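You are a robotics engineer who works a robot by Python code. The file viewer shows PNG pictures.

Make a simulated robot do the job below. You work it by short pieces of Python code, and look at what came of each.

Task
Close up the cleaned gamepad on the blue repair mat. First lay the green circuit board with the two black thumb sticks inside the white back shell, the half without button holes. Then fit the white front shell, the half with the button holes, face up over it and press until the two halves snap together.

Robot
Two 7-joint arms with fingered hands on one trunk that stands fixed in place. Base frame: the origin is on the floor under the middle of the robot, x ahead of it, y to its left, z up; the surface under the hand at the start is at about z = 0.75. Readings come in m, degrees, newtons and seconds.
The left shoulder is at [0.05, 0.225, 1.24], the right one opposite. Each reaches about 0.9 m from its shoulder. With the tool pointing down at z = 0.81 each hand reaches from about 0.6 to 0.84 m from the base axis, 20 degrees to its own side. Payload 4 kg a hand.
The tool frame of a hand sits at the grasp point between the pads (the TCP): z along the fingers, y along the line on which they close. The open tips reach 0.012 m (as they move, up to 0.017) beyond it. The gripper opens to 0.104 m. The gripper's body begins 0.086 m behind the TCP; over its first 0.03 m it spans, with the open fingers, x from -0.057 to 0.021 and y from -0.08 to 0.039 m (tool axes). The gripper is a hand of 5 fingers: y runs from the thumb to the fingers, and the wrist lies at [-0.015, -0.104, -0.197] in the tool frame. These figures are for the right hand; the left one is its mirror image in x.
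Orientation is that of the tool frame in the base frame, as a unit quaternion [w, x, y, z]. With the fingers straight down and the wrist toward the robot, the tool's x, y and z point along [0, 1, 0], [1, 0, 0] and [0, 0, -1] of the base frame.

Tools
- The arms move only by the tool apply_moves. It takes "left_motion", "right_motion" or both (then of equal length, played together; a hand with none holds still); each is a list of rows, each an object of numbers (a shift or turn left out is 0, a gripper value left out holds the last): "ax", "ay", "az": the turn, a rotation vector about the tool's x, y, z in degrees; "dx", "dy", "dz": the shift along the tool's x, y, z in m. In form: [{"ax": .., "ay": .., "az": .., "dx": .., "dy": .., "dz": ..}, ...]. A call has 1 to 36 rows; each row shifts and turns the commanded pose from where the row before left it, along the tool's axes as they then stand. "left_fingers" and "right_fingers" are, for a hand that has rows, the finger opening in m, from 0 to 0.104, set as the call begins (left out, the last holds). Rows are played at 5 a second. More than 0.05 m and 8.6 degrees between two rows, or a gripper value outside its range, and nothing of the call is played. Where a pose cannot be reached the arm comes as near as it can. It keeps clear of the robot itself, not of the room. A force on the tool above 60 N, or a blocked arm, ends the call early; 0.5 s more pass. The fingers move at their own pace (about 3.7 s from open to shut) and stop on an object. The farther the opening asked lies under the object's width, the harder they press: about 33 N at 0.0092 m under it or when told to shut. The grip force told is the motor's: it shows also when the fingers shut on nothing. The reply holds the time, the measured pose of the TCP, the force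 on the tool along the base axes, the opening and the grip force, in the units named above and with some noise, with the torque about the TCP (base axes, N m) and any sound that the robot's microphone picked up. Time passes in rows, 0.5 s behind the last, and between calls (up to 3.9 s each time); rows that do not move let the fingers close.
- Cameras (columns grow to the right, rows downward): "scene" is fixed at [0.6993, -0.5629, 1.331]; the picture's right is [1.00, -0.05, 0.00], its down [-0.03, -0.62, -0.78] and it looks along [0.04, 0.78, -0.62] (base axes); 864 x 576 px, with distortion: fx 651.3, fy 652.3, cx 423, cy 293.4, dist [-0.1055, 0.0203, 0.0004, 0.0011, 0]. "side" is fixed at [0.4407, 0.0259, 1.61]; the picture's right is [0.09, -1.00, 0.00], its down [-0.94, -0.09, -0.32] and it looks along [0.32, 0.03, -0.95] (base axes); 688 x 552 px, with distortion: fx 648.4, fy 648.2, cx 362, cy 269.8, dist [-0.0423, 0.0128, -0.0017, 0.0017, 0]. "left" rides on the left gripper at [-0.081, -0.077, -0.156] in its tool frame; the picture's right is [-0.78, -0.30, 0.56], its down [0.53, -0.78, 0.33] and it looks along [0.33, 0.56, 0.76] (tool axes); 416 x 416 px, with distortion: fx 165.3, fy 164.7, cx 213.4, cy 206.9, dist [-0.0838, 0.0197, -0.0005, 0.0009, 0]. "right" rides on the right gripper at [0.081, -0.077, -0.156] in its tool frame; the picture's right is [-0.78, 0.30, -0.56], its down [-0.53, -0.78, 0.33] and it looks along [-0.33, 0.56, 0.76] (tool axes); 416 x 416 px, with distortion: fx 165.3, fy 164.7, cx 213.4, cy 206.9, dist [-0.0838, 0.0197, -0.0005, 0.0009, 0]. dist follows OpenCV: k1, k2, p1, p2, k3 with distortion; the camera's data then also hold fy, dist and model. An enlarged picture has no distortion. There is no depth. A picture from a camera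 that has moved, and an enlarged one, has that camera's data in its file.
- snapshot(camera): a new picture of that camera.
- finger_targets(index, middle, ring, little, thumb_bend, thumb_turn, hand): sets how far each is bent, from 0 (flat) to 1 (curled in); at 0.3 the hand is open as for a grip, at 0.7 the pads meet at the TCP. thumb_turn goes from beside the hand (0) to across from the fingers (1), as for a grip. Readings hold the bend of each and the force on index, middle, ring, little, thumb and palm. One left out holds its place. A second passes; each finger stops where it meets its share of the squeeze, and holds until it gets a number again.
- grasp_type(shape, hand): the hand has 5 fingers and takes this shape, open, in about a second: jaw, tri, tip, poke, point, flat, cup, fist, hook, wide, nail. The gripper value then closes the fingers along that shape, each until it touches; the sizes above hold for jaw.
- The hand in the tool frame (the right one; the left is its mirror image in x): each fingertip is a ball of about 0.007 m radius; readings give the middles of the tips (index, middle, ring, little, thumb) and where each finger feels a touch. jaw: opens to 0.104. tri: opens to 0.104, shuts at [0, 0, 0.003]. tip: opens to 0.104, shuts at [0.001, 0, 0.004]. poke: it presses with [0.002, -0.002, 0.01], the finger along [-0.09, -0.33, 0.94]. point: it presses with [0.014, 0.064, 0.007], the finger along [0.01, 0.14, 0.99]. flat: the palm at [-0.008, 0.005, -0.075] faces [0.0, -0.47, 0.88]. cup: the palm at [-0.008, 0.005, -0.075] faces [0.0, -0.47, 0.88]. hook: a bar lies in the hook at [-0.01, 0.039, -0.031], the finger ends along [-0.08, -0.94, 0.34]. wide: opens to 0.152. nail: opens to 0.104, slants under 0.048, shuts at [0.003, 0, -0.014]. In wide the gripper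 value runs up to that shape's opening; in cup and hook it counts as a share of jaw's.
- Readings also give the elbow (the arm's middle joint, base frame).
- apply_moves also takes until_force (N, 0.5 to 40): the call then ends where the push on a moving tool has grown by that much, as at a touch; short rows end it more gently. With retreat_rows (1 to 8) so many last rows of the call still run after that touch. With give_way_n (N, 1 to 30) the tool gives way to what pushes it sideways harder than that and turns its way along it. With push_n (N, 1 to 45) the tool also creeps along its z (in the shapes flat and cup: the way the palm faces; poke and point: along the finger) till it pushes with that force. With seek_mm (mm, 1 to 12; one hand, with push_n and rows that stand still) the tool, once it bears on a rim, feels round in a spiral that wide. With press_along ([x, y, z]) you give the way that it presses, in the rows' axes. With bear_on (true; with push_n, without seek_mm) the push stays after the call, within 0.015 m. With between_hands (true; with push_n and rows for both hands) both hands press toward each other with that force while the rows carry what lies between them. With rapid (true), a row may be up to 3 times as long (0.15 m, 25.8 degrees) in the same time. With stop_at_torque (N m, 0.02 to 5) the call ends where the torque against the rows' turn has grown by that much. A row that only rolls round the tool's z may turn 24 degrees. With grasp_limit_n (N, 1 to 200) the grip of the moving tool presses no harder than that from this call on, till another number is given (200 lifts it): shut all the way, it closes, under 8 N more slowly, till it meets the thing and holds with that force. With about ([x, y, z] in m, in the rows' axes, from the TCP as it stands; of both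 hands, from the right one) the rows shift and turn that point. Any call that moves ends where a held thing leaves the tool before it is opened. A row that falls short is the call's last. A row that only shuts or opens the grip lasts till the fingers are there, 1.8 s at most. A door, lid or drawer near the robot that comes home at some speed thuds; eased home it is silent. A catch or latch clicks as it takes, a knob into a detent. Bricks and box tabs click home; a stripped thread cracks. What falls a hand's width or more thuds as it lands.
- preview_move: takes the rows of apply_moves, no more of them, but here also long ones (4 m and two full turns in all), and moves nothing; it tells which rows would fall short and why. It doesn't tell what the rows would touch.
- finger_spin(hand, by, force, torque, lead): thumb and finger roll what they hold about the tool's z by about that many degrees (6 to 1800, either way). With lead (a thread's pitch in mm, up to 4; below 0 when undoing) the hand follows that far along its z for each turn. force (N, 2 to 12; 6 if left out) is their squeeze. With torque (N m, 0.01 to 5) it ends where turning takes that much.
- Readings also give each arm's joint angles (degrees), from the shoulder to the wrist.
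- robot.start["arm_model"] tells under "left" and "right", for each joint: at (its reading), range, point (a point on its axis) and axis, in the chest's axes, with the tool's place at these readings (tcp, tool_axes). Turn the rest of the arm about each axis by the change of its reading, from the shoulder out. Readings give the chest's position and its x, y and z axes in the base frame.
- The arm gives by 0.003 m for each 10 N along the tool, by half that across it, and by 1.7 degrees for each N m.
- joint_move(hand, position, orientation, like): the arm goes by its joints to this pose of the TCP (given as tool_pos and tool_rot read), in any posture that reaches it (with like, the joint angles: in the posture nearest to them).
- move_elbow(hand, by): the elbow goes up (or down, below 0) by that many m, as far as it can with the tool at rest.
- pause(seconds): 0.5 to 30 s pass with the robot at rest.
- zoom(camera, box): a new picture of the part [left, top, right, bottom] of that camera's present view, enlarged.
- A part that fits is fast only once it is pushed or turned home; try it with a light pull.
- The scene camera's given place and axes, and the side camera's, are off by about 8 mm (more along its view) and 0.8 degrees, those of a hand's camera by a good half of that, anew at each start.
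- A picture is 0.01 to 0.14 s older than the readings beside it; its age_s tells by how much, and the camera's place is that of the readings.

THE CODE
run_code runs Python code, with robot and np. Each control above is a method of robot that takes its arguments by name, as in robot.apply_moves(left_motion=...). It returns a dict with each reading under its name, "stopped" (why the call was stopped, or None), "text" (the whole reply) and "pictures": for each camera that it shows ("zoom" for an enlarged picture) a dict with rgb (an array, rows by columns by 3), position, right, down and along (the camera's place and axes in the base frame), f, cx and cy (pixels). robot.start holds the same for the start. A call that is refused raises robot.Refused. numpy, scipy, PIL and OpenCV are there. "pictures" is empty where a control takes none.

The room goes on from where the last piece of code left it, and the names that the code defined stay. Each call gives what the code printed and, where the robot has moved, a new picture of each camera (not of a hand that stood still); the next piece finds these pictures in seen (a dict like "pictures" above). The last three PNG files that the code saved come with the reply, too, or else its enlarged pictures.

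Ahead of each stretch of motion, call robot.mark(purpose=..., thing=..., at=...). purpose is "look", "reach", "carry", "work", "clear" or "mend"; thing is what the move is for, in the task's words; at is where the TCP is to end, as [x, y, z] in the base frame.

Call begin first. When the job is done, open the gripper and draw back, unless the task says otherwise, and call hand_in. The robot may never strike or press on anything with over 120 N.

Request:
begin()

```text
The code runs in /workdir/runs/start0.
time_s: 0.0
left_tool_pos: [0.5655, 0.2711, 0.9453]
left_tool_rot: [0.0, 0.707, 0.707, 0.0]
left_force: [-0.5, -0.9, 0.0]
left_ft_torque: [0.0, 0.01, 0.0]
left_gripper_width: 0.1035
left_gripper_force: 0.0
left_shape: jaw
left_bend: [0.3, 0.3, 0.3, 0.3, 0.3, 0.97]
left_finger forces: [0.0, 0.0, 0.0, 0.1, 0.0, 0.0]
left_fingertips: [[-0.0059, 0.0575, 0.0032], [0.0109, 0.0597, 0.0036], [0.0278, 0.0598, -0.0001], [0.0433, 0.0564, -0.0195], [0.0002, -0.0588, 0.0017]]
left_joint angles: [23.8, 20.0, -5.1, 109.1, 18.2, -93.3, 11.0]
left_elbow: [0.1987, 0.3435, 0.9471]
right_tool_pos: [0.6091, -0.1933, 0.9421]
right_tool_rot: [0.0, 0.708, 0.707, 0.0]
right_force: [0.5, 0.5, -0.5]
right_ft_torque: [0.0, -0.02, -0.01]
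right_gripper_width: 0.1037
right_gripper_force: 0.0
right_shape: jaw
right_bend: [0.3, 0.3, 0.3, 0.3, 0.3, 0.97]
right_finger forces: [0.1, 0.0, 0.0, 0.1, 0.0, 0.1]
right_fingertips: [[0.0057, 0.0582, 0.0027], [-0.0112, 0.0591, 0.0038], [-0.0273, 0.0588, -0.0001], [-0.0432, 0.057, -0.0185], [-0.0007, -0.0592, 0.0019]]
right_joint angles: [36.8, 26.0, -29.4, 100.3, 22.4, -86.9, 30.9]
right_elbow: [0.2527, -0.368, 0.9972]
chest position: [0.0002, -0.0004, 1.2406]
chest axes: [[1.0, 0.0, 0.0], [0.0, 1.0, 0.0], [0.0, 0.0, 1.0]]
at 0 s; pictures: scene, right, left, side
```

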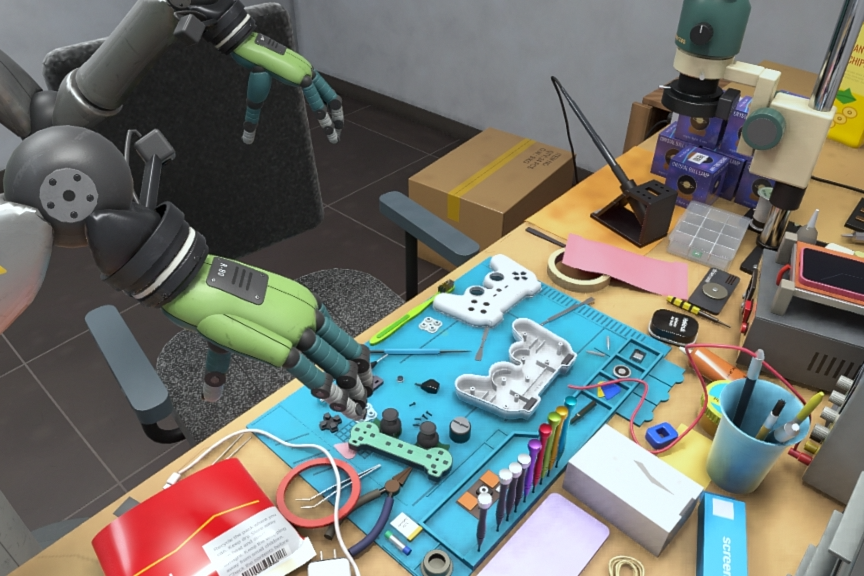

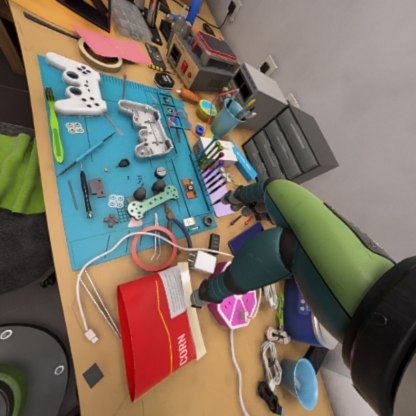

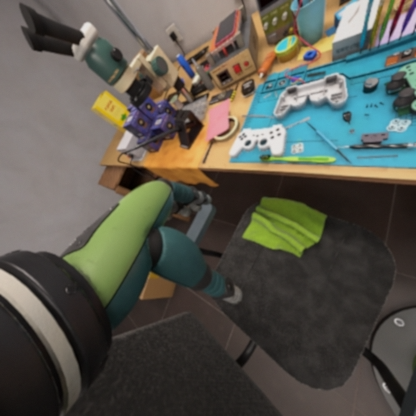

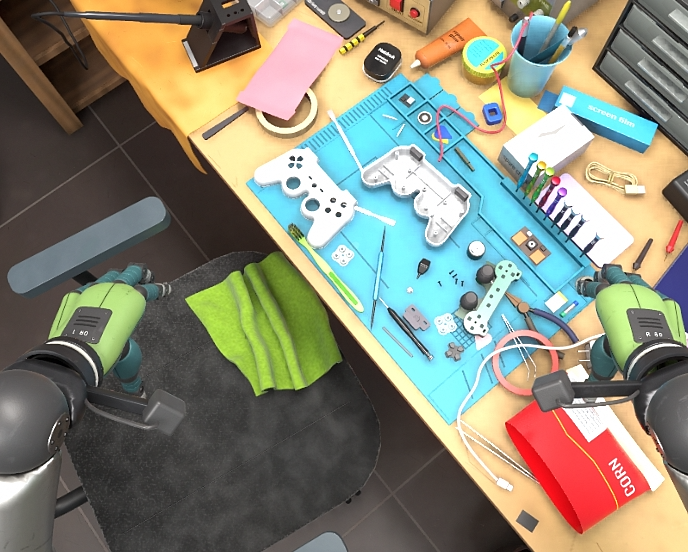

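```python
import numpy as np, cv2
from PIL import Image
print(robot.start.keys())
print(robot.start["arm_model"])
for k,p in robot.start["pictures"].items():
    print(k,{a:(b if a!='rgb' else b.shape) for a,b in p.items()})
z1=robot.zoom(camera="side",box=[350,130,490,260])
z2=robot.zoom(camera="side",box=[440,245,545,350])
z3=robot.zoom(camera="side",box=[240,135,370,260])
print({a:(b if a!='rgb' else b.shape) for a,b in z1["pictures"]["zoom"].items()})
```

```text
dict_keys(['stopped', 'text', 'time_s', 'left_tool_pos', 'left_tool_rot', 'left_force', 'left_ft_torque', 'left_gripper_width', 'left_gripper_force', 'left_shape', 'left_bend', 'left_finger forces', 'left_fingertips', 'left_joint angles', 'left_elbow', 'right_tool_pos', 'right_tool_rot', 'right_force', 'right_ft_torque', 'right_gripper_width', 'right_gripper_force', 'right_shape', 'right_bend', 'right_finger forces', 'right_fingertips', 'right_joint angles', 'right_elbow', 'chest position', 'chest axes', 'pictures', 'arm_model'])
{'left': {'at': [23.81, 19.99, -5.1, 109.13, 18.16, -93.28, 11.03], 'range': [[-66.0, 170.0], [-23.0, 147.0], [-147.0, 147.0], [2.0, 144.0], [-164.0, 164.0], [-115.0, 115.0], [-172.0, 172.0]], 'point': [[0.05, 0.155, 0.0], [0.05, 0.225, 0.0], [0.0898, 0.2609, -0.0903], [0.2013, 0.343, -0.2934], [0.2935, 0.3287, -0.2402], [0.4614, 0.2859, -0.0976], [0.4945, 0.2859, -0.1415]], 'axis': [[0.0, -1.0, 0.0], [0.9149, 0.0, 0.4037], [-0.3794, -0.3418, 0.8598], [0.0561, -0.936, -0.3474], [-0.7483, 0.1909, -0.6353], [-0.1527, -0.9815, -0.1151], [-0.6017, -0.0001, 0.7987]], 'slides': [False, False, False, False, False, False, False], 'tcp': [0.5658, 0.2709, -0.2949], 'tool_axes': [[-0.0001, 1.0, 0.0], [1.0, 0.0001, -0.0002], [-0.0002, 0.0, -1.0]]}, 'right': {'at': [36.81, 26.02, -29.35, 100.31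, 22.42, -86.94, 30.85], 'range': [[-66.0, 170.0], [-23.0, 147.0], [-147.0, 147.0], [2.0, 144.0], [-164.0, 164.0], [-115.0, 115.0], [-172.0, 172.0]], 'point': [[0.05, -0.155, 0.0], [0.05, -0.225, 0.0], [0.1065, -0.2711, -0.0755], [0.255, -0.3697, -0.2448], [0.3443, -0.3227, -0.2077], [0.5051, -0.2078, -0.1015], [0.5382, -0.2078, -0.1455]], 'axis': [[0.0, -1.0, 0.0], [-0.8006, 0.0, -0.5992], [0.5385, -0.4387, -0.7194], [0.1634, -0.7833, 0.5998], [0.7169, 0.5119, 0.4732], [0.4095, -0.8586, 0.3084], [0.6017, 0.0, -0.7988]], 'slides': [False, False, False, False, False, False, False], 'tcp': [0.6096, -0.1928, -0.2988], 'tool_axes': [[0.0001, 1.0, 0.0001], [1.0, -0.0001, -0.0002], [-0.0002, 0.0001, -1.0]]}}
scene {'position': array([ 0.6993, -0.5629,  1.331 ]), 'right': array([ 0.9986, -0.0533,  0.    ]), 'down': array([-0.0331, -0.6203, -0.7836]), 'along': array([ 0.0418,  0.7825, -0.6212]), 'f': 651.3, 'cx': 423.0, 'cy': 293.4, 'fy': 652.3, 'dist': array([-0.1055,  0.0203,  0.0004,  0.0011,  0.    ]), 'model': 'radial', 'age_s': 0.037, 'rgb': (576, 864, 3)}
right {'position': array([ 0.5321, -0.1128,  1.0964]), 'right': array([ 0.294, -0.776,  0.558]), 'down': array([-0.7762, -0.5345, -0.3345]), 'along': array([ 0.5578, -0.3348, -0.7595]), 'f': 165.3, 'cx': 213.4, 'cy': 206.9, 'fy': 164.7, 'dist': array([-0.0838,  0.0197, -0.0005,  0.0009,  0.    ]), 'model': 'radial', 'age_s': 0.036, 'rgb': (416, 416, 3)}
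left {'position': array([0.4894, 0.1905, 1.1008]), 'right': array([-0.2964, -0.7769, -0.5554]), 'down': array([-0.777 ,  0.5343, -0.3327]), 'along': array([ 0.5552,  0.3329, -0.7622]), 'f': 165.3, 'cx': 213.4, 'cy': 206.9, 'fy': 164.7, 'dist': array([-0.0838,  0.0197, -0.0005,  0.0009,  0.    ]), 'model': 'radial', 'age_s': 0.023, 'rgb': (416, 416, 3)}
side {'position': array([0.4407, 0.0259, 1.61  ]), 'right': array([ 0.0925, -0.9957,  0.    ]), 'down': array([-0.944 , -0.0877, -0.3182]), 'along': array([ 0.3168,  0.0294, -0.948 ]), 'f': 648.4, 'cx': 362.0, 'cy': 269.8, 'fy': 648.2, 'dist': array([-0.0423,  0.0128, -0.0017,  0.0017,  0.    ]), 'model': 'radial', 'age_s': 0.028, 'rgb': (552, 688, 3)}
{'position': array([0.4407, 0.0259, 1.61  ]), 'right': array([ 0.0925, -0.9957,  0.    ]), 'down': array([-0.944 , -0.0877, -0.3182]), 'along': array([ 0.3168,  0.0294, -0.948 ]), 'f': 2725.7, 'cx': 99.9, 'cy': 588.8, 'age_s': 0.028, 'rgb': (548, 688, 3)}
at 0 s; pictures: 002_zoom.png, 003_zoom.png, 004_zoom.png
```

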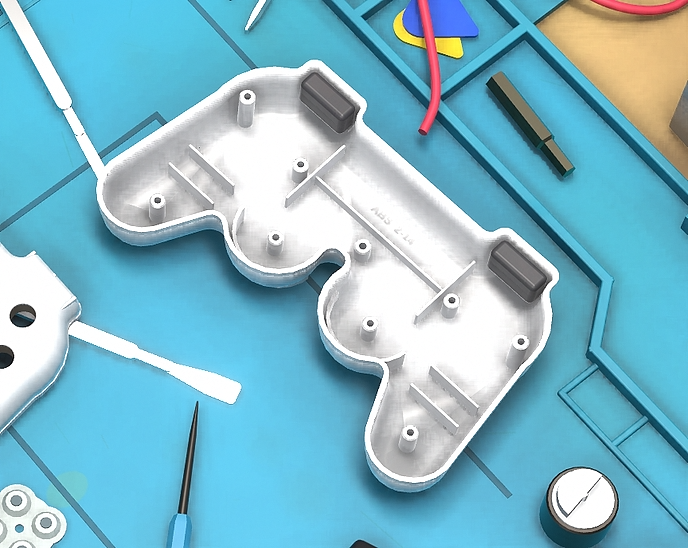

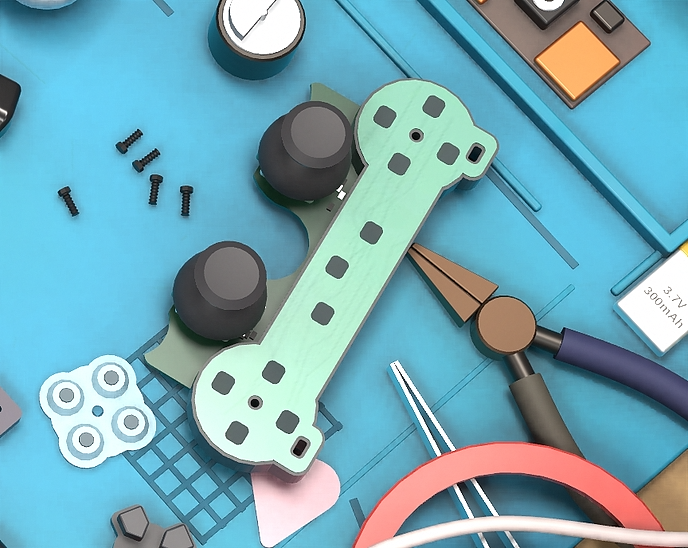

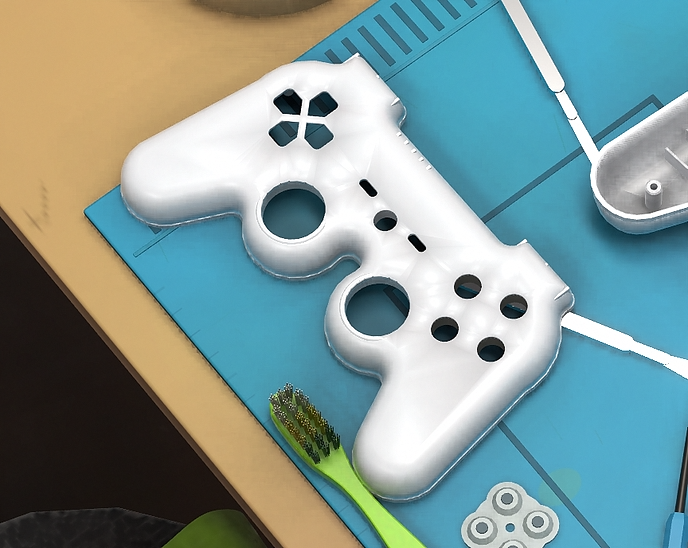

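```python
Z={}
Z['sb'],Z['sp'],Z['sf']=[z["pictures"]["zoom"] for z in (z1,z2,z3)]
Z['cb']=robot.zoom(camera="scene",box=[435,305,600,430])["pictures"]["zoom"]
Z['cp']=robot.zoom(camera="scene",box=[330,395,474,491])["pictures"]["zoom"]
Z['cf']=robot.zoom(camera="scene",box=[415,240,559,336])["pictures"]["zoom"]
for k,p in Z.items(): print(k,p['f'],p['cx'],p['cy'],p['rgb'].shape)
```

```text
sb 2725.7 99.9 588.8 (548, 688, 3)
sp 3371.4 -336.0 128.7 (548, 688, 3)
sf 2832.7 593.9 590.4 (548, 688, 3)
cb 2967.1 -3.2 -52.8 (576, 864, 3)
cp 3833.1 557.7 -598.8 (576, 864, 3)
cf 3892.3 47.6 320.6 (576, 864, 3)
at 0 s; pictures: 005_zoom.png, 006_zoom.png, 007_zoom.png
```

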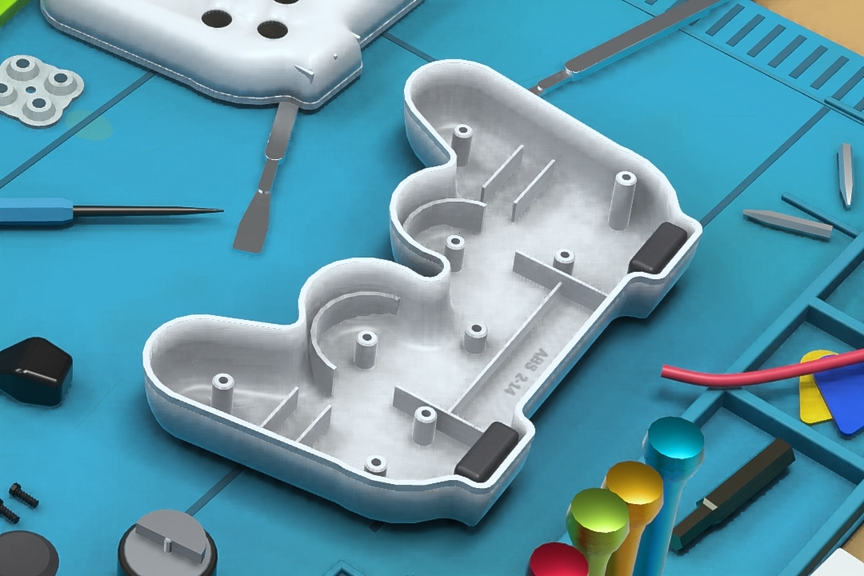

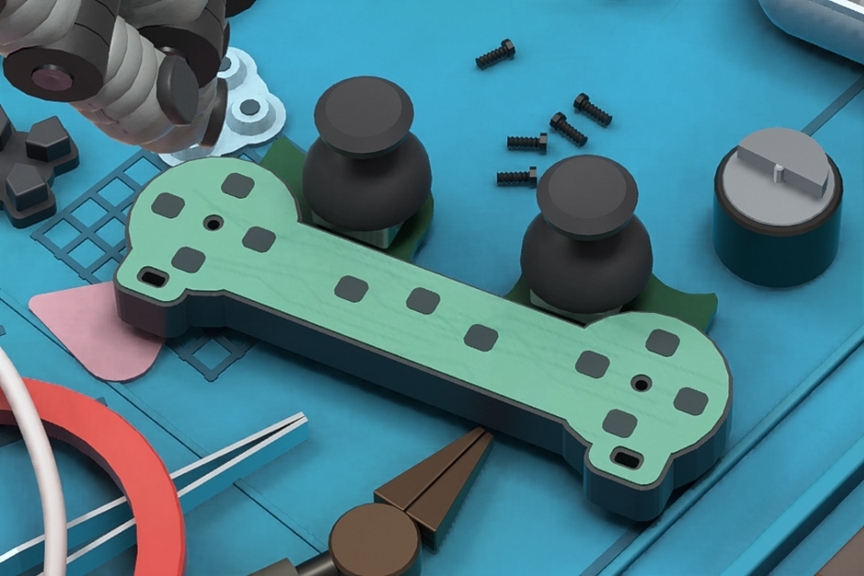

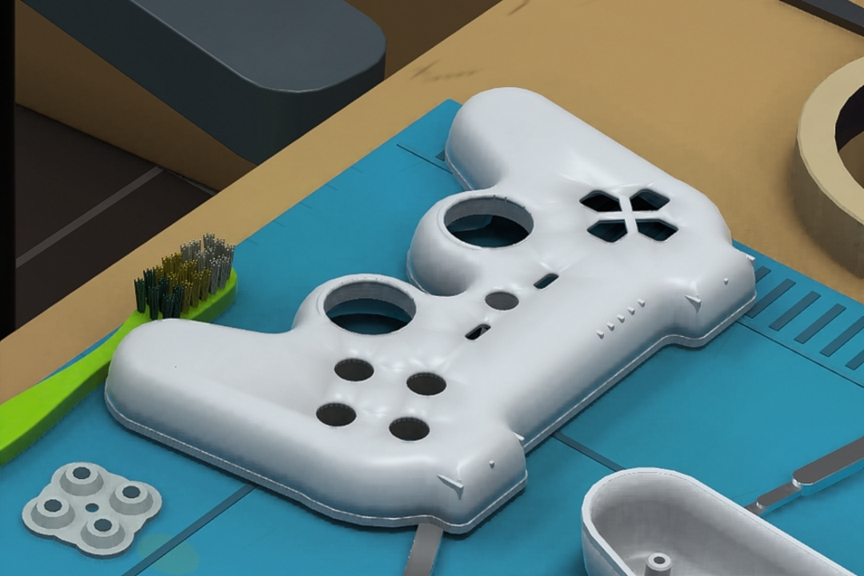

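```python
from scipy.spatial.transform import Rotation as Rot
from scipy.optimize import least_squares
np.set_printoptions(precision=4,suppress=True,linewidth=160)
def camR(p):
    M=np.array([p['right'],p['down'],p['along']]).T
    u,s,vt=np.linalg.svd(M); return u@vt
def norm_xy(p,uv):
    if 'dist' in p and p['dist'] is not None:
        K=np.array([[p['f'],0,p['cx']],[0,p.get('fy',p['f']),p['cy']],[0,0,1]])
        return cv2.undistortPoints(np.array([[uv]],float),K,np.array(p['dist'])).ravel()
    return np.array([(uv[0]-p['cx'])/p['f'],(uv[1]-p['cy'])/p['f']])
def ray(p,uv):
    x=norm_xy(p,uv); d=camR(p)@np.array([x[0],x[1],1]); return np.array(p['position']),d/np.linalg.norm(d)
def tri(obs):
    A=np.zeros((3,3));b=np.zeros(3);rs=[ray(p,uv) for p,uv in obs]
    for o,d in rs:
        M=np.eye(3)-np.outer(d,d);A+=M;b+=M@o
    X=np.linalg.solve(A,b)
    return X,[np.linalg.norm(np.cross(X-o,d)) for o,d in rs]
C={
'b_hL':[('sb',(157,202)),('cb',(462,131))],
'b_uL':[('sb',(247,95)),('cb',(625,178))],
'b_iL':[('sb',(300,164)),('cb',(564,257))],
'b_sL':[('sb',(276,238)),('cb',(455,242))],
'b_c':[('sb',(362,246)),('cb',(476,331))],
'b_sR':[('sb',(370,324)),('cb',(366,338))],
'b_iR':[('sb',(452,301)),('cb',(425,414))],
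'b_uR':[('sb',(521,343)),('cb',(375,464))],
'b_hR':[('sb',(410,433)),('cb',(223,381))],
'p_hL':[('sp',(416,135)),('cp',(641,383))],
'p_hR':[('sp',(255,402)),('cp',(213,222))],
'p_slL':[('sp',(476,154)),('cp',(626,458))],
'p_slR':[('sp',(300,446)),('cp',(153,277))],
'p_c':[('sp',(337,267)),('cp',(423,301))],
'p_cL':[('sp',(371,233)),('cp',(481,337))],
'p_cR':[('sp',(322,313)),('cp',(351,289))],
'p_stL':[('sp',(316,133)),('cp',(588,190))],
'p_stR':[('sp',(229,274)),('cp',(364,110))],
'f_b1':[('sf',(467,286)),('cf',(426,383))],
'f_b2':[('sf',(513,306)),('cf',(409,428))],
'f_b3':[('sf',(444,329)),('cf',(354,369))],
'f_b4':[('sf',(490,349)),('cf',(336,414))],
'f_home':[('sf',(385,220)),('cf',(502,299))],
'f_dp':[('sf',(304,118)),('cf',(628,215))],
'f_sL':[('sf',(293,210)),('cf',(488,221))],
'f_sR':[('sf',(377,306)),('cf',(369,307))],
'm_corner':[('sf',(85,210)),('cf',(448,99))],
'm_awl':[('sb',(197,401)),('cb',(224,210))],
'm_twz':[('sp',(394,362)),('cp',(304,414))],
}
for k,v in C.items():
    X,e=tri([(Z[a],uv) for a,uv in v]);print(k,X,np.round(e[0]*2000,1))
Z['r0']=robot.zoom(camera="right",box=[30,40,210,220])["pictures"]["zoom"]
Z['l0']=robot.zoom(camera="left",box=[220,50,360,190])["pictures"]["zoom"]
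print(Z['r0']['rgb'].shape,Z['r0']['f'])
```

```text
b_hL [0.8604 0.0456 0.7762] 3.0
b_uL [0.9    0.0182 0.7821] 1.9
b_iL [ 0.8803 -0.0019  0.773 ] 1.9
b_sL [0.8516 0.0043 0.7738] 2.5
b_c [ 0.8527 -0.0251  0.7703] 1.8
b_sR [ 0.8227 -0.0293  0.7736] 2.0
b_iR [ 0.8337 -0.0562  0.7734] 1.9
b_uR [ 0.8169 -0.079   0.7813] 1.8
b_hR [ 0.7837 -0.0446  0.776 ] 1.9
p_hL [ 0.736  -0.1434  0.7768] 0.9
p_hR [ 0.6603 -0.1041  0.7777] 0.8
p_slL [ 0.7322 -0.159   0.7768] 1.0
p_slR [ 0.6498 -0.1159  0.7775] 0.5
p_c [ 0.6981 -0.1238  0.7773] 0.9
p_cL [ 0.7082 -0.1323  0.7772] 1.1
p_cR [ 0.6854 -0.1204  0.7773] 0.7
p_stL [ 0.7281 -0.1144  0.7944] 1.2
p_stR [ 0.6885 -0.0937  0.7946] 1.0
f_b1 [0.8179 0.1019 0.7811] 2.9
f_b2 [0.8122 0.0865 0.7812] 2.8
f_b3 [0.8024 0.1076 0.7811] 3.1
f_b4 [0.7967 0.0923 0.7811] 2.8
f_home [0.8389 0.1308 0.7812] 3.5
f_dp [0.8732 0.1615 0.7808] 3.5
f_sL [0.8399 0.1609 0.7808] 3.6
f_sR [0.8084 0.1298 0.781 ] 3.1
m_corner [0.8409 0.2316 0.766 ] 3.8
m_awl [0.7921 0.0261 0.768 ] 2.4
m_twz [ 0.6765 -0.1407  0.7687] 0.7
(416, 416, 3) 347.2
at 0 s; pictures: 008_zoom.png, 009_zoom.png
```

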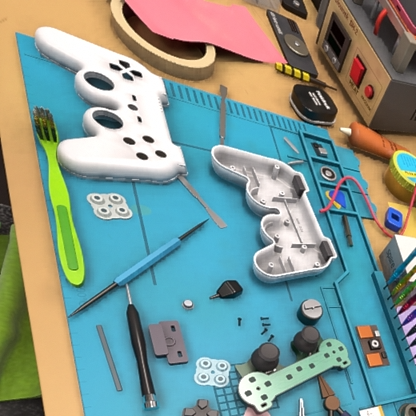

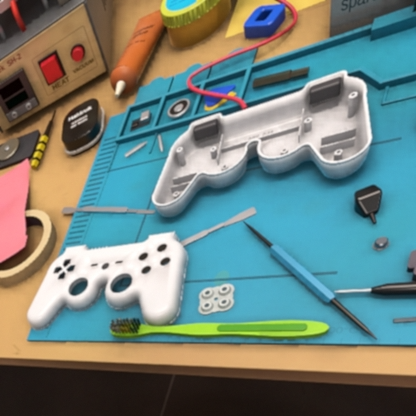

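```python
def zoom(name,cam,box):
    p=robot.zoom(camera=cam,box=[int(round(b)) for b in box])["pictures"]["zoom"]; p['cam']=cam; Z[name]=p; return p
def save(name,img,s=1):
    im=Image.fromarray(np.ascontiguousarray(img).astype(np.uint8))
    if s!=1: im=im.resize((int(im.width*s),int(im.height*s)),Image.BICUBIC)
    im.save(name+'.png')
for k in Z: Z[k]['cam']={'s':'side','c':'scene','r':'right','l':'left'}[k[0]]
zoom('rb','right',[110,92,180,162]);zoom('rp','right',[115,158,185,228]);zoom('rf','right',[42,48,112,118])
for k in ('rb','rp','rf'): save(k,Z[k]['rgb'],2)
```

```text
at 0 s; pictures: rb.png, rp.png, rf.png
```

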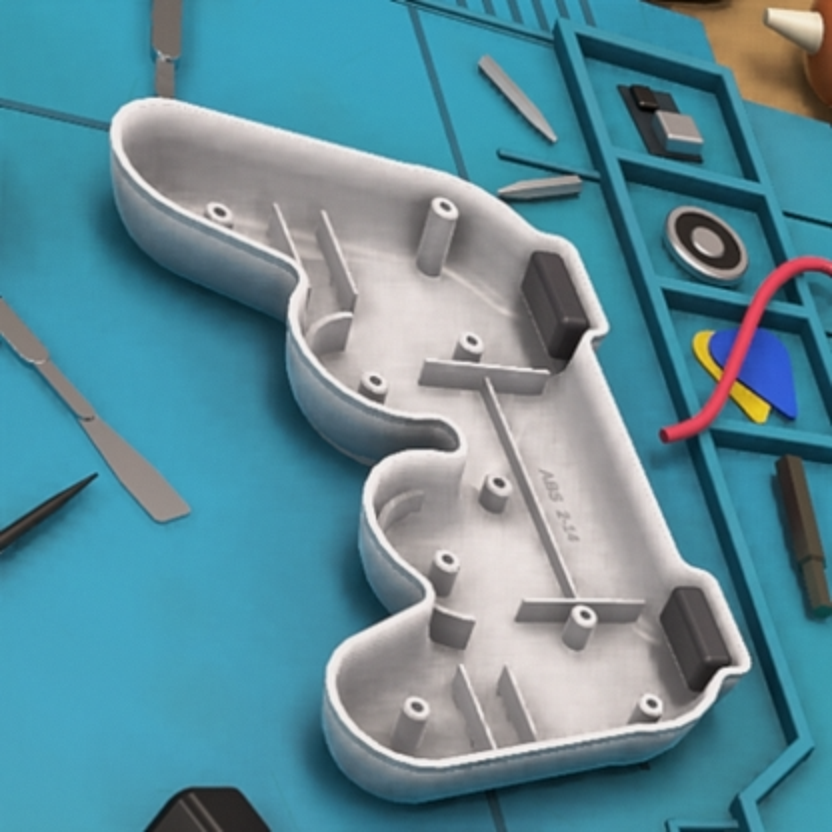

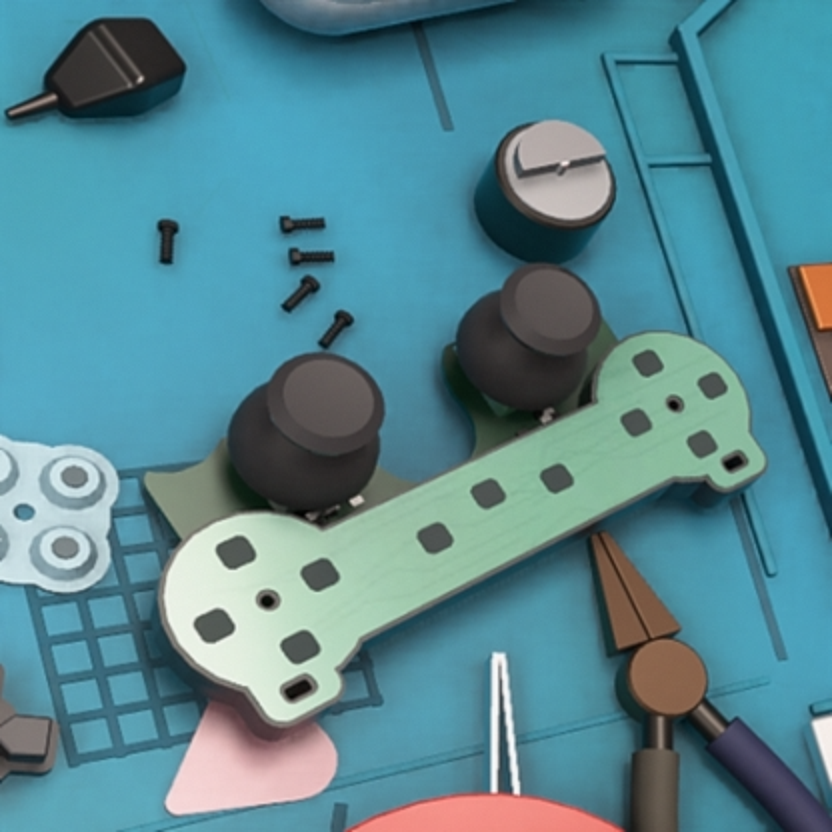

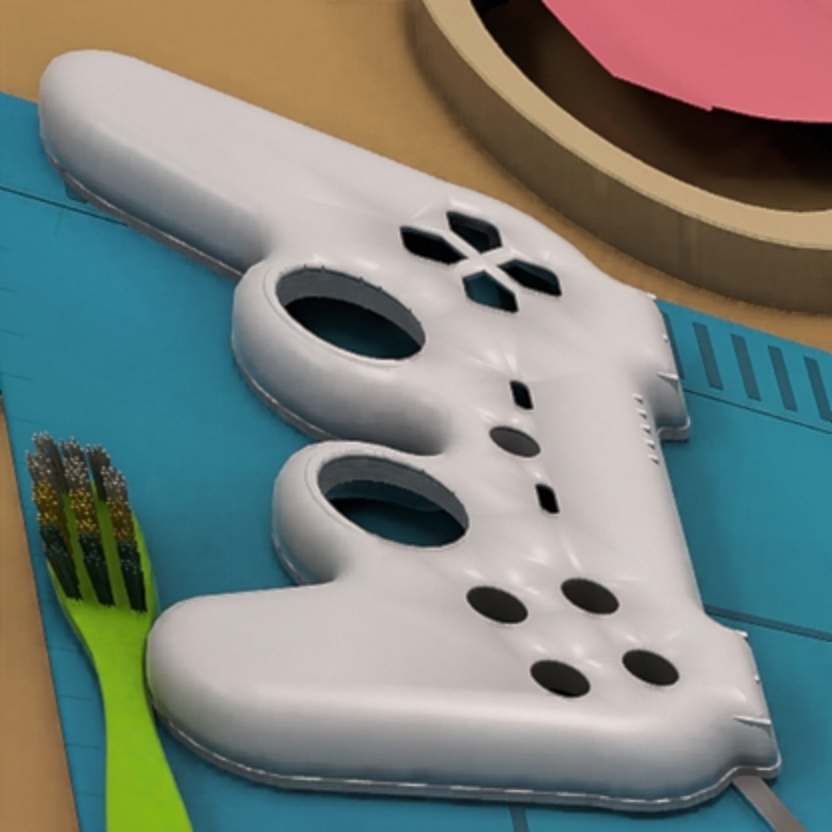

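```python
zoom('lb','left',[272,58,350,136]);zoom('lf','left',[225,105,305,185]);zoom('lp','left',[346,60,416,130])
for k in ('lb','lf','lp'): save(k,Z[k]['rgb'],2)
```

```text
at 0 s; pictures: lb.png, lf.png, lp.png
```

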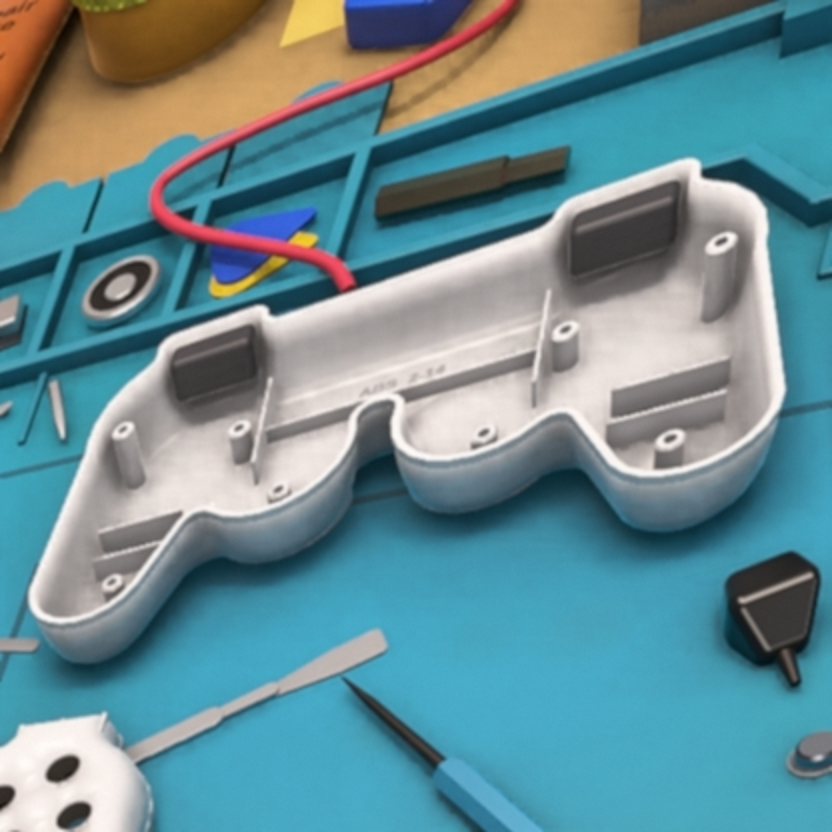

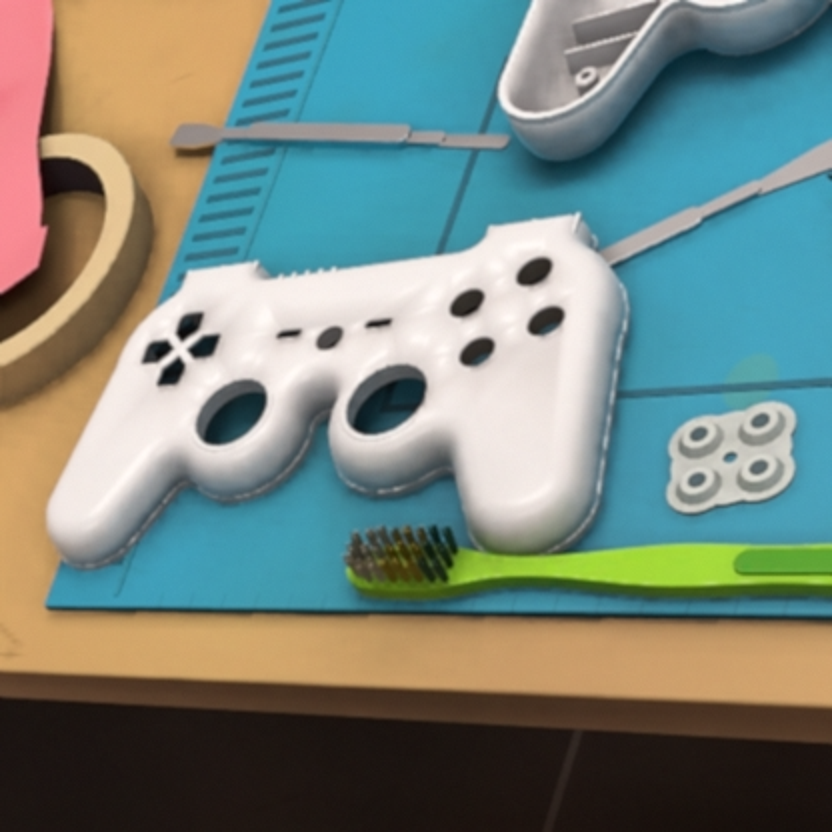

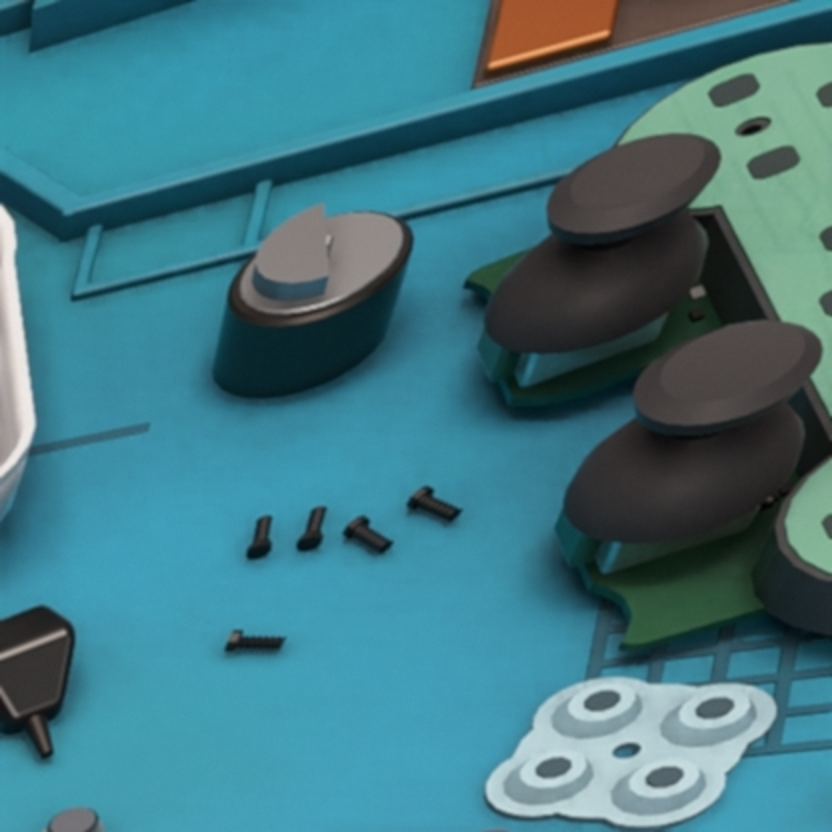

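```python
def h(u,v,s=2): return ((u+.5)/s-.5,(v+.5)/s-.5)
add={
'b_hL':[('rb',h(218,212)),('lb',h(112,582)),('lf',h(587,76))],
'b_uL':[('rb',h(445,207)),('lb',h(123,430))],
'b_iL':[('rb',h(471,342)),('lb',h(239,428))],
'b_sL':[('rb',h(374,381)),('lb',h(279,490))],
'b_c':[('rb',h(498,484))],
'b_sR':[('rb',h(447,560)),('lb',h(485,432))],
'b_iR':[('rb',h(584,615)),('lb',h(566,330))],
'b_uR':[('rb',h(651,704)),('lb',h(721,242))],
'b_hR':[('rb',h(416,708)),('lb',h(670,439))],
'p_hL':[('rp',h(675,404)),('lp',h(753,126))],
'p_hR':[('rp',h(267,600))],
'p_slL':[('rp',h(735,461))],
'p_slR':[('rp',h(298,688))],
'p_c':[('rp',h(488,493))],
'p_cL':[('rp',h(557,478))],
'p_cR':[('rp',h(435,537))],
'p_stL':[('rp',h(553,304)),('lp',h(636,181))],
'p_stR':[('rp',h(327,398)),('lp',h(731,371))],
'f_b1':[('rf',h(590,596)),('lf',h(467,302))],
'f_b2':[('rf',h(650,667)),('lf',h(534,271))],
'f_b3':[('rf',h(497,605)),('lf',h(477,351))],
'f_b4':[('rf',h(560,678)),('lf',h(546,320))],
'f_home':[('rf',h(515,441)),('lf',h(329,337))],
'f_dp':[('rf',h(481,260)),('lf',h(180,349))],
'm_corner':[('lf',h(47,605))],
'm_awl':[('rb',h(97,475)),('lb',h(344,679))],
'm_twz':[('rp',h(498,654))],
}
for k,v in add.items(): C[k]+=v
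C['m_line']=[('sb',(510,496)),('rp',h(449,130)),('lp',h(149,427))]
C['m_pad']=[('sp',(97,411)),('rp',h(24,512)),('lp',h(626,750))]
C['m_pad2']=[('sf',(510,527)),('cf',(92,507)),('lf',h(731,457))]
CAMS=['scene','side','right','left']
COR={c:np.zeros(6) for c in CAMS}
def pose(p,cor=None):
    c=(cor or COR)[p['cam']]; R=camR(p)
    return np.array(p['position'])+R@c[:3], R@Rot.from_rotvec(c[3:]).as_matrix()
def proj(p,X,cor=None):
    o,R=pose(p,cor); Y=(np.atleast_2d(X)-o)@R; x=Y[:,:2]/Y[:,2:]
    if p.get('dist') is not None:
        k1,k2,p1,p2,k3=p['dist']; r2=(x**2).sum(1,keepdims=True); a,b=x[:,:1],x[:,1:]
        x=x*(1+k1*r2+k2*r2**2)+np.hstack([2*p1*a*b+p2*(r2+2*a*a),p1*(r2+2*b*b)+2*p2*a*b])
    return np.squeeze(x*[p['f'],p.get('fy',p['f'])]+[p['cx'],p['cy']])
def ray(p,uv):
    o,R=pose(p); x=norm_xy(p,uv); d=R@np.array([x[0],x[1],1]); return o,d/np.linalg.norm(d)
def onz(p,uv,z):
    o,d=ray(p,uv); return o+d*(z-o[2])/d[2]
LEVEL=[['b_hL','b_hR'],['b_uL','b_uR'],['b_iL','b_iR'],['b_sL','b_sR'],['p_hL','p_hR','p_slL','p_slR','p_c','p_cL','p_cR'],['m_corner','m_line']]
def BA(C,LEVEL,verbose=True):
    keys=list(C); X0=np.array([tri([(Z[a],uv) for a,uv in C[k]])[0] for k in keys])
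    def res(v):
        cor={c:v[6*i:6*i+6] for i,c in enumerate(CAMS)}; X=v[24:].reshape(-1,3); r=[]
        for k,x in zip(keys,X):
            for a,uv in C[k]: r+=list((proj(Z[a],x,cor)-uv)/0.8)
        for c in CAMS:
            s=1 if c in('scene','side') else .55
            r+=list(cor[c][:3]/(np.array([.005,.005,.008])*s))+list(cor[c][3:]/(np.radians(.5)*s))
        for g in LEVEL:
            z=np.array([X[keys.index(k),2] for k in g]); r+=list((z-z.mean())/.0002)
        return np.array(r)
    s=least_squares(res,np.r_[np.concatenate([COR[c] for c in CAMS]),X0.ravel()],x_scale=.001,loss='soft_l1')
    for i,c in enumerate(CAMS): COR[c]=s.x[6*i:6*i+6]; print(c,COR[c][:3]*1000,np.degrees(COR[c][3:]))
    P=dict(zip(keys,s.x[24:].reshape(-1,3)))
    cov=np.linalg.inv(s.jac.T@s.jac); sd=np.sqrt(np.diag(cov))[24:].reshape(-1,3)
    if verbose:
        for k,d in zip(keys,sd): print(k,P[k],np.round(d*1000,1),[round(float(np.linalg.norm(proj(Z[a],P[k])-uv)),1) for a,uv in C[k]])
    return P
P=BA(C,LEVEL)
```

```text
scene [-2.0219 -0.5627 -0.5843] [-0.4058  0.165  -0.2764]
side [ 0.1868  0.7475 -8.057 ] [ 0.0149 -0.3437  0.1221]
right [-2.2355  0.3148  5.4648] [-0.0912 -0.5308 -0.1047]
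left [-0.4932 -1.9659 -2.024 ] [-0.0822  0.329   0.0082]
b_hL [0.8644 0.0506 0.7661] [4.4 2.7 4.7] [0.9, 0.3, 0.6, 0.6, 0.3]
b_uL [0.9043 0.0227 0.7722] [4.6 2.7 4.7] [1.5, 0.7, 0.3, 0.2]
b_iL [0.8842 0.0021 0.7635] [4.5 2.7 4.8] [0.8, 0.8, 0.1, 0.2]
b_sL [0.8554 0.0087 0.7636] [4.3 2.6 4.8] [0.6, 0.4, 0.3, 0.3]
b_c [ 0.8563 -0.0214  0.7604] [4.3 2.6 4.8] [0.4, 0.4, 0.2]
b_sR [ 0.8259 -0.0257  0.7637] [4.  2.6 4.8] [0.2, 0.0, 0.0, 0.4]
b_iR [ 0.837  -0.053   0.7636] [4.1 2.6 4.8] [0.5, 0.3, 0.2, 0.1]
b_uR [ 0.8198 -0.0762  0.7721] [4.  2.6 4.7] [0.8, 0.3, 0.2, 1.0]
b_hR [ 0.7862 -0.0413  0.766 ] [3.8 2.5 4.7] [0.4, 0.1, 0.4, 0.7]
p_hL [ 0.7375 -0.1418  0.7674] [3.4 2.7 4.7] [0.2, 0.2, 0.4, 0.3]
p_hR [ 0.6607 -0.1019  0.7674] [3.  2.5 4.7] [0.5, 0.1, 0.5]
p_slL [ 0.7337 -0.1576  0.7675] [3.4 2.8 4.7] [0.4, 0.2, 0.4]
p_slR [ 0.65   -0.1139  0.7674] [3.  2.6 4.7] [0.9, 0.6, 0.5]
p_c [ 0.6991 -0.1219  0.7675] [3.2 2.6 4.7] [0.2, 0.0, 0.3]
p_cL [ 0.7093 -0.1305  0.7675] [3.3 2.7 4.7] [0.4, 0.4, 0.2]
p_cR [ 0.6861 -0.1185  0.7674] [3.1 2.6 4.7] [0.5, 0.5, 0.3]
p_stL [ 0.7295 -0.1125  0.7852] [3.4 2.6 4.6] [0.2, 0.4, 0.8, 1.8]
p_stR [ 0.6892 -0.0915  0.7851] [3.1 2.5 4.6] [0.5, 0.1, 0.8, 1.5]
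f_b1 [0.8214 0.1081 0.77  ] [4.1 2.8 4.7] [0.4, 0.1, 0.3, 0.3]
f_b2 [0.8155 0.0924 0.7702] [4.  2.8 4.7] [0.1, 0.1, 0.1, 0.2]
f_b3 [0.8057 0.114  0.7698] [4.  2.8 4.7] [0.4, 0.2, 0.3, 0.3]
f_b4 [0.7998 0.0982 0.77  ] [3.9 2.8 4.7] [0.4, 0.1, 0.1, 0.4]
f_home [0.8429 0.1377 0.7698] [4.3 3.  4.7] [0.4, 0.5, 0.5, 0.1]
f_dp [0.8779 0.1695 0.7692] [4.6 3.2 4.8] [1.0, 0.4, 0.8, 0.4]
f_sL [0.8441 0.1686 0.7691] [4.3 3.1 4.8] [0.2, 0.1]
f_sR [0.8118 0.1368 0.7694] [4.  2.9 4.7] [0.1, 0.1]
m_corner [0.8453 0.2413 0.7529] [4.4 3.6 4.9] [0.4, 0.1, 0.9]
m_awl [0.795  0.0308 0.7569] [3.9 2.6 4.8] [0.0, 1.0, 0.6, 1.0]
m_twz [ 0.6772 -0.1391  0.7586] [3.1 2.7 4.8] [0.3, 0.2, 0.8]
m_line [ 0.7716 -0.0773  0.7529] [3.7 2.6 4.9] [0.1, 0.2, 0.1]
m_pad [ 0.6582 -0.0628  0.7544] [3.  2.4 4.8] [0.4, 0.3, 0.8]
m_pad2 [0.7446 0.0867 0.7546] [3.6 2.7 4.8] [0.1, 0.0, 0.1]
at 0 s; pictures: none, as the robot has not moved
```

```python
def frame(o,ang):
    T=np.eye(4);T[:3,:3]=Rot.from_euler('z',ang,degrees=True).as_matrix();T[:3,3]=o;return T
def app(T,X): return np.asarray(X)@T[:3,:3].T+T[:3,3]
def ortho(p,T,z,ur=(-.09,.09),vr=(-.075,.045),s=5000,grid=True):
    us=np.arange(ur[0],ur[1],1/s);vs=np.arange(vr[1],vr[0],-1/s);U,V=np.meshgrid(us,vs)
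    X=app(T,np.c_[U.ravel(),V.ravel(),np.full(U.size,z)]);uv=proj(p,X).reshape(*U.shape,2).astype(np.float32)
    im=cv2.remap(np.ascontiguousarray(p['rgb']),uv[...,0],uv[...,1],cv2.INTER_CUBIC)
    if grid:
        ov=im.copy()
        for u in np.arange(np.ceil(ur[0]*100),ur[1]*100):
            x=int(round((u/100-ur[0])*s));cv2.line(ov,(x,0),(x,im.shape[0]),(255,0,0),1);cv2.putText(im,str(int(u*10)),(x+2,12),0,.4,(255,255,0),1);cv2.putText(ov,str(int(u*10)),(x+2,12),0,.4,(255,255,0),1)
        for v in np.arange(np.ceil(vr[0]*100),vr[1]*100):
            y=int(round((vr[1]-v/100)*s));cv2.line(ov,(0,y),(im.shape[1],y),(255,0,0),1);cv2.putText(im,str(int(v*10)),(2,y-2),0,.4,(255,255,0),1);cv2.putText(ov,str(int(v*10)),(2,y-2),0,.4,(255,255,0),1)
        im=cv2.addWeighted(im,.7,ov,.3,0)
    return im
def ang(d): return np.degrees(np.arctan2(d[1],d[0]))
def frames(P):
    d=sum(P['b_'+a+'R']-P['b_'+a+'L'] for a in 'hui'); o=(P['b_iL']+P['b_iR'])/2; TB=frame([o[0],o[1],0],ang(d))
    m=np.mean([app(np.linalg.inv(TB),P[k])[0] for k in P if k.startswith('b_')]); TB[:3,3]+=TB[:3,0]*m
    d=P['p_hR']-P['p_hL']+P['p_slR']-P['p_slL']; o=(P['p_hR']+P['p_hL'])/2; TP=frame([o[0],o[1],0],ang(d))
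    bc=sum(P['f_b%d'%i] for i in (1,2,3,4))/4; o=(bc+P['f_dp'])/2; TF=frame([o[0],o[1],0],ang(bc-P['f_dp']))
    return TB,TP,TF
TB,TP,TF=frames(P)
for T,pre in((TB,'b_'),(TP,'p_'),(TF,'f_')):
    print(pre,T[:3,3],ang(T[:3,0]))
    for k in P:
        if k.startswith(pre): print('  ',k,np.round(app(np.linalg.inv(T),P[k])*1000,1))
save('ob',np.vstack([ortho(Z['sb'],TB,.776),ortho(Z['cb'],TB,.776)]))
save('op',np.vstack([ortho(Z['sp'],TP,.7674),ortho(Z['sp'],TP,.7555)]))
save('of',np.vstack([ortho(Z['sf'],TF,.7695),ortho(Z['cf'],TF,.7555)]))
```

```text
b_ [ 0.8606 -0.0254  0.    ] -130.490711066753
   b_hL [-60.3 -46.4 766.1]
   b_uL [-65.    2.  772.2]
   b_iL [-36.3   0.1 763.5]
   b_sL [-22.6 -26.2 763.6]
   b_c [ -0.3  -5.9 760.4]
   b_sR [ 22.8 -26.2 763.7]
   b_iR [ 36.3  -0.1 763.6]
   b_uR [ 65.1   2.  772.1]
   b_hR [ 60.4 -46.3 766. ]
p_ [ 0.6991 -0.1219  0.    ] 152.49880221639927
   p_hL [-43.3  -0.  767.4]
   p_hR [ 43.3   0.  767.4]
   p_slL [-47.2  15.7 767.5]
   p_slR [ 47.2  15.6 767.4]
   p_c [ -0.1   0.  767.5]
   p_cL [-13.1   3.  767.5]
   p_cR [ 13.    3.  767.4]
   p_stL [-22.6 -22.4 785.2]
   p_stR [ 22.7 -22.3 785.1]
f_ [0.8442 0.1363 0.    ] -135.42666927416127
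   f_b1 [ 36.1   4.1 770. ]
   f_b2 [ 51.3  11.1 770.2]
   f_b3 [ 43.2 -11.2 769.8]
   f_b4 [ 58.4  -4.  770. ]
   f_home [ -0.   -2.  769.8]
   f_dp [-47.2   0.  769.2]
   f_sL [-22.5 -23.1 769.1]
   f_sR [ 22.8 -23.1 769.4]
at 0 s; pictures: ob.png, op.png, of.png
```

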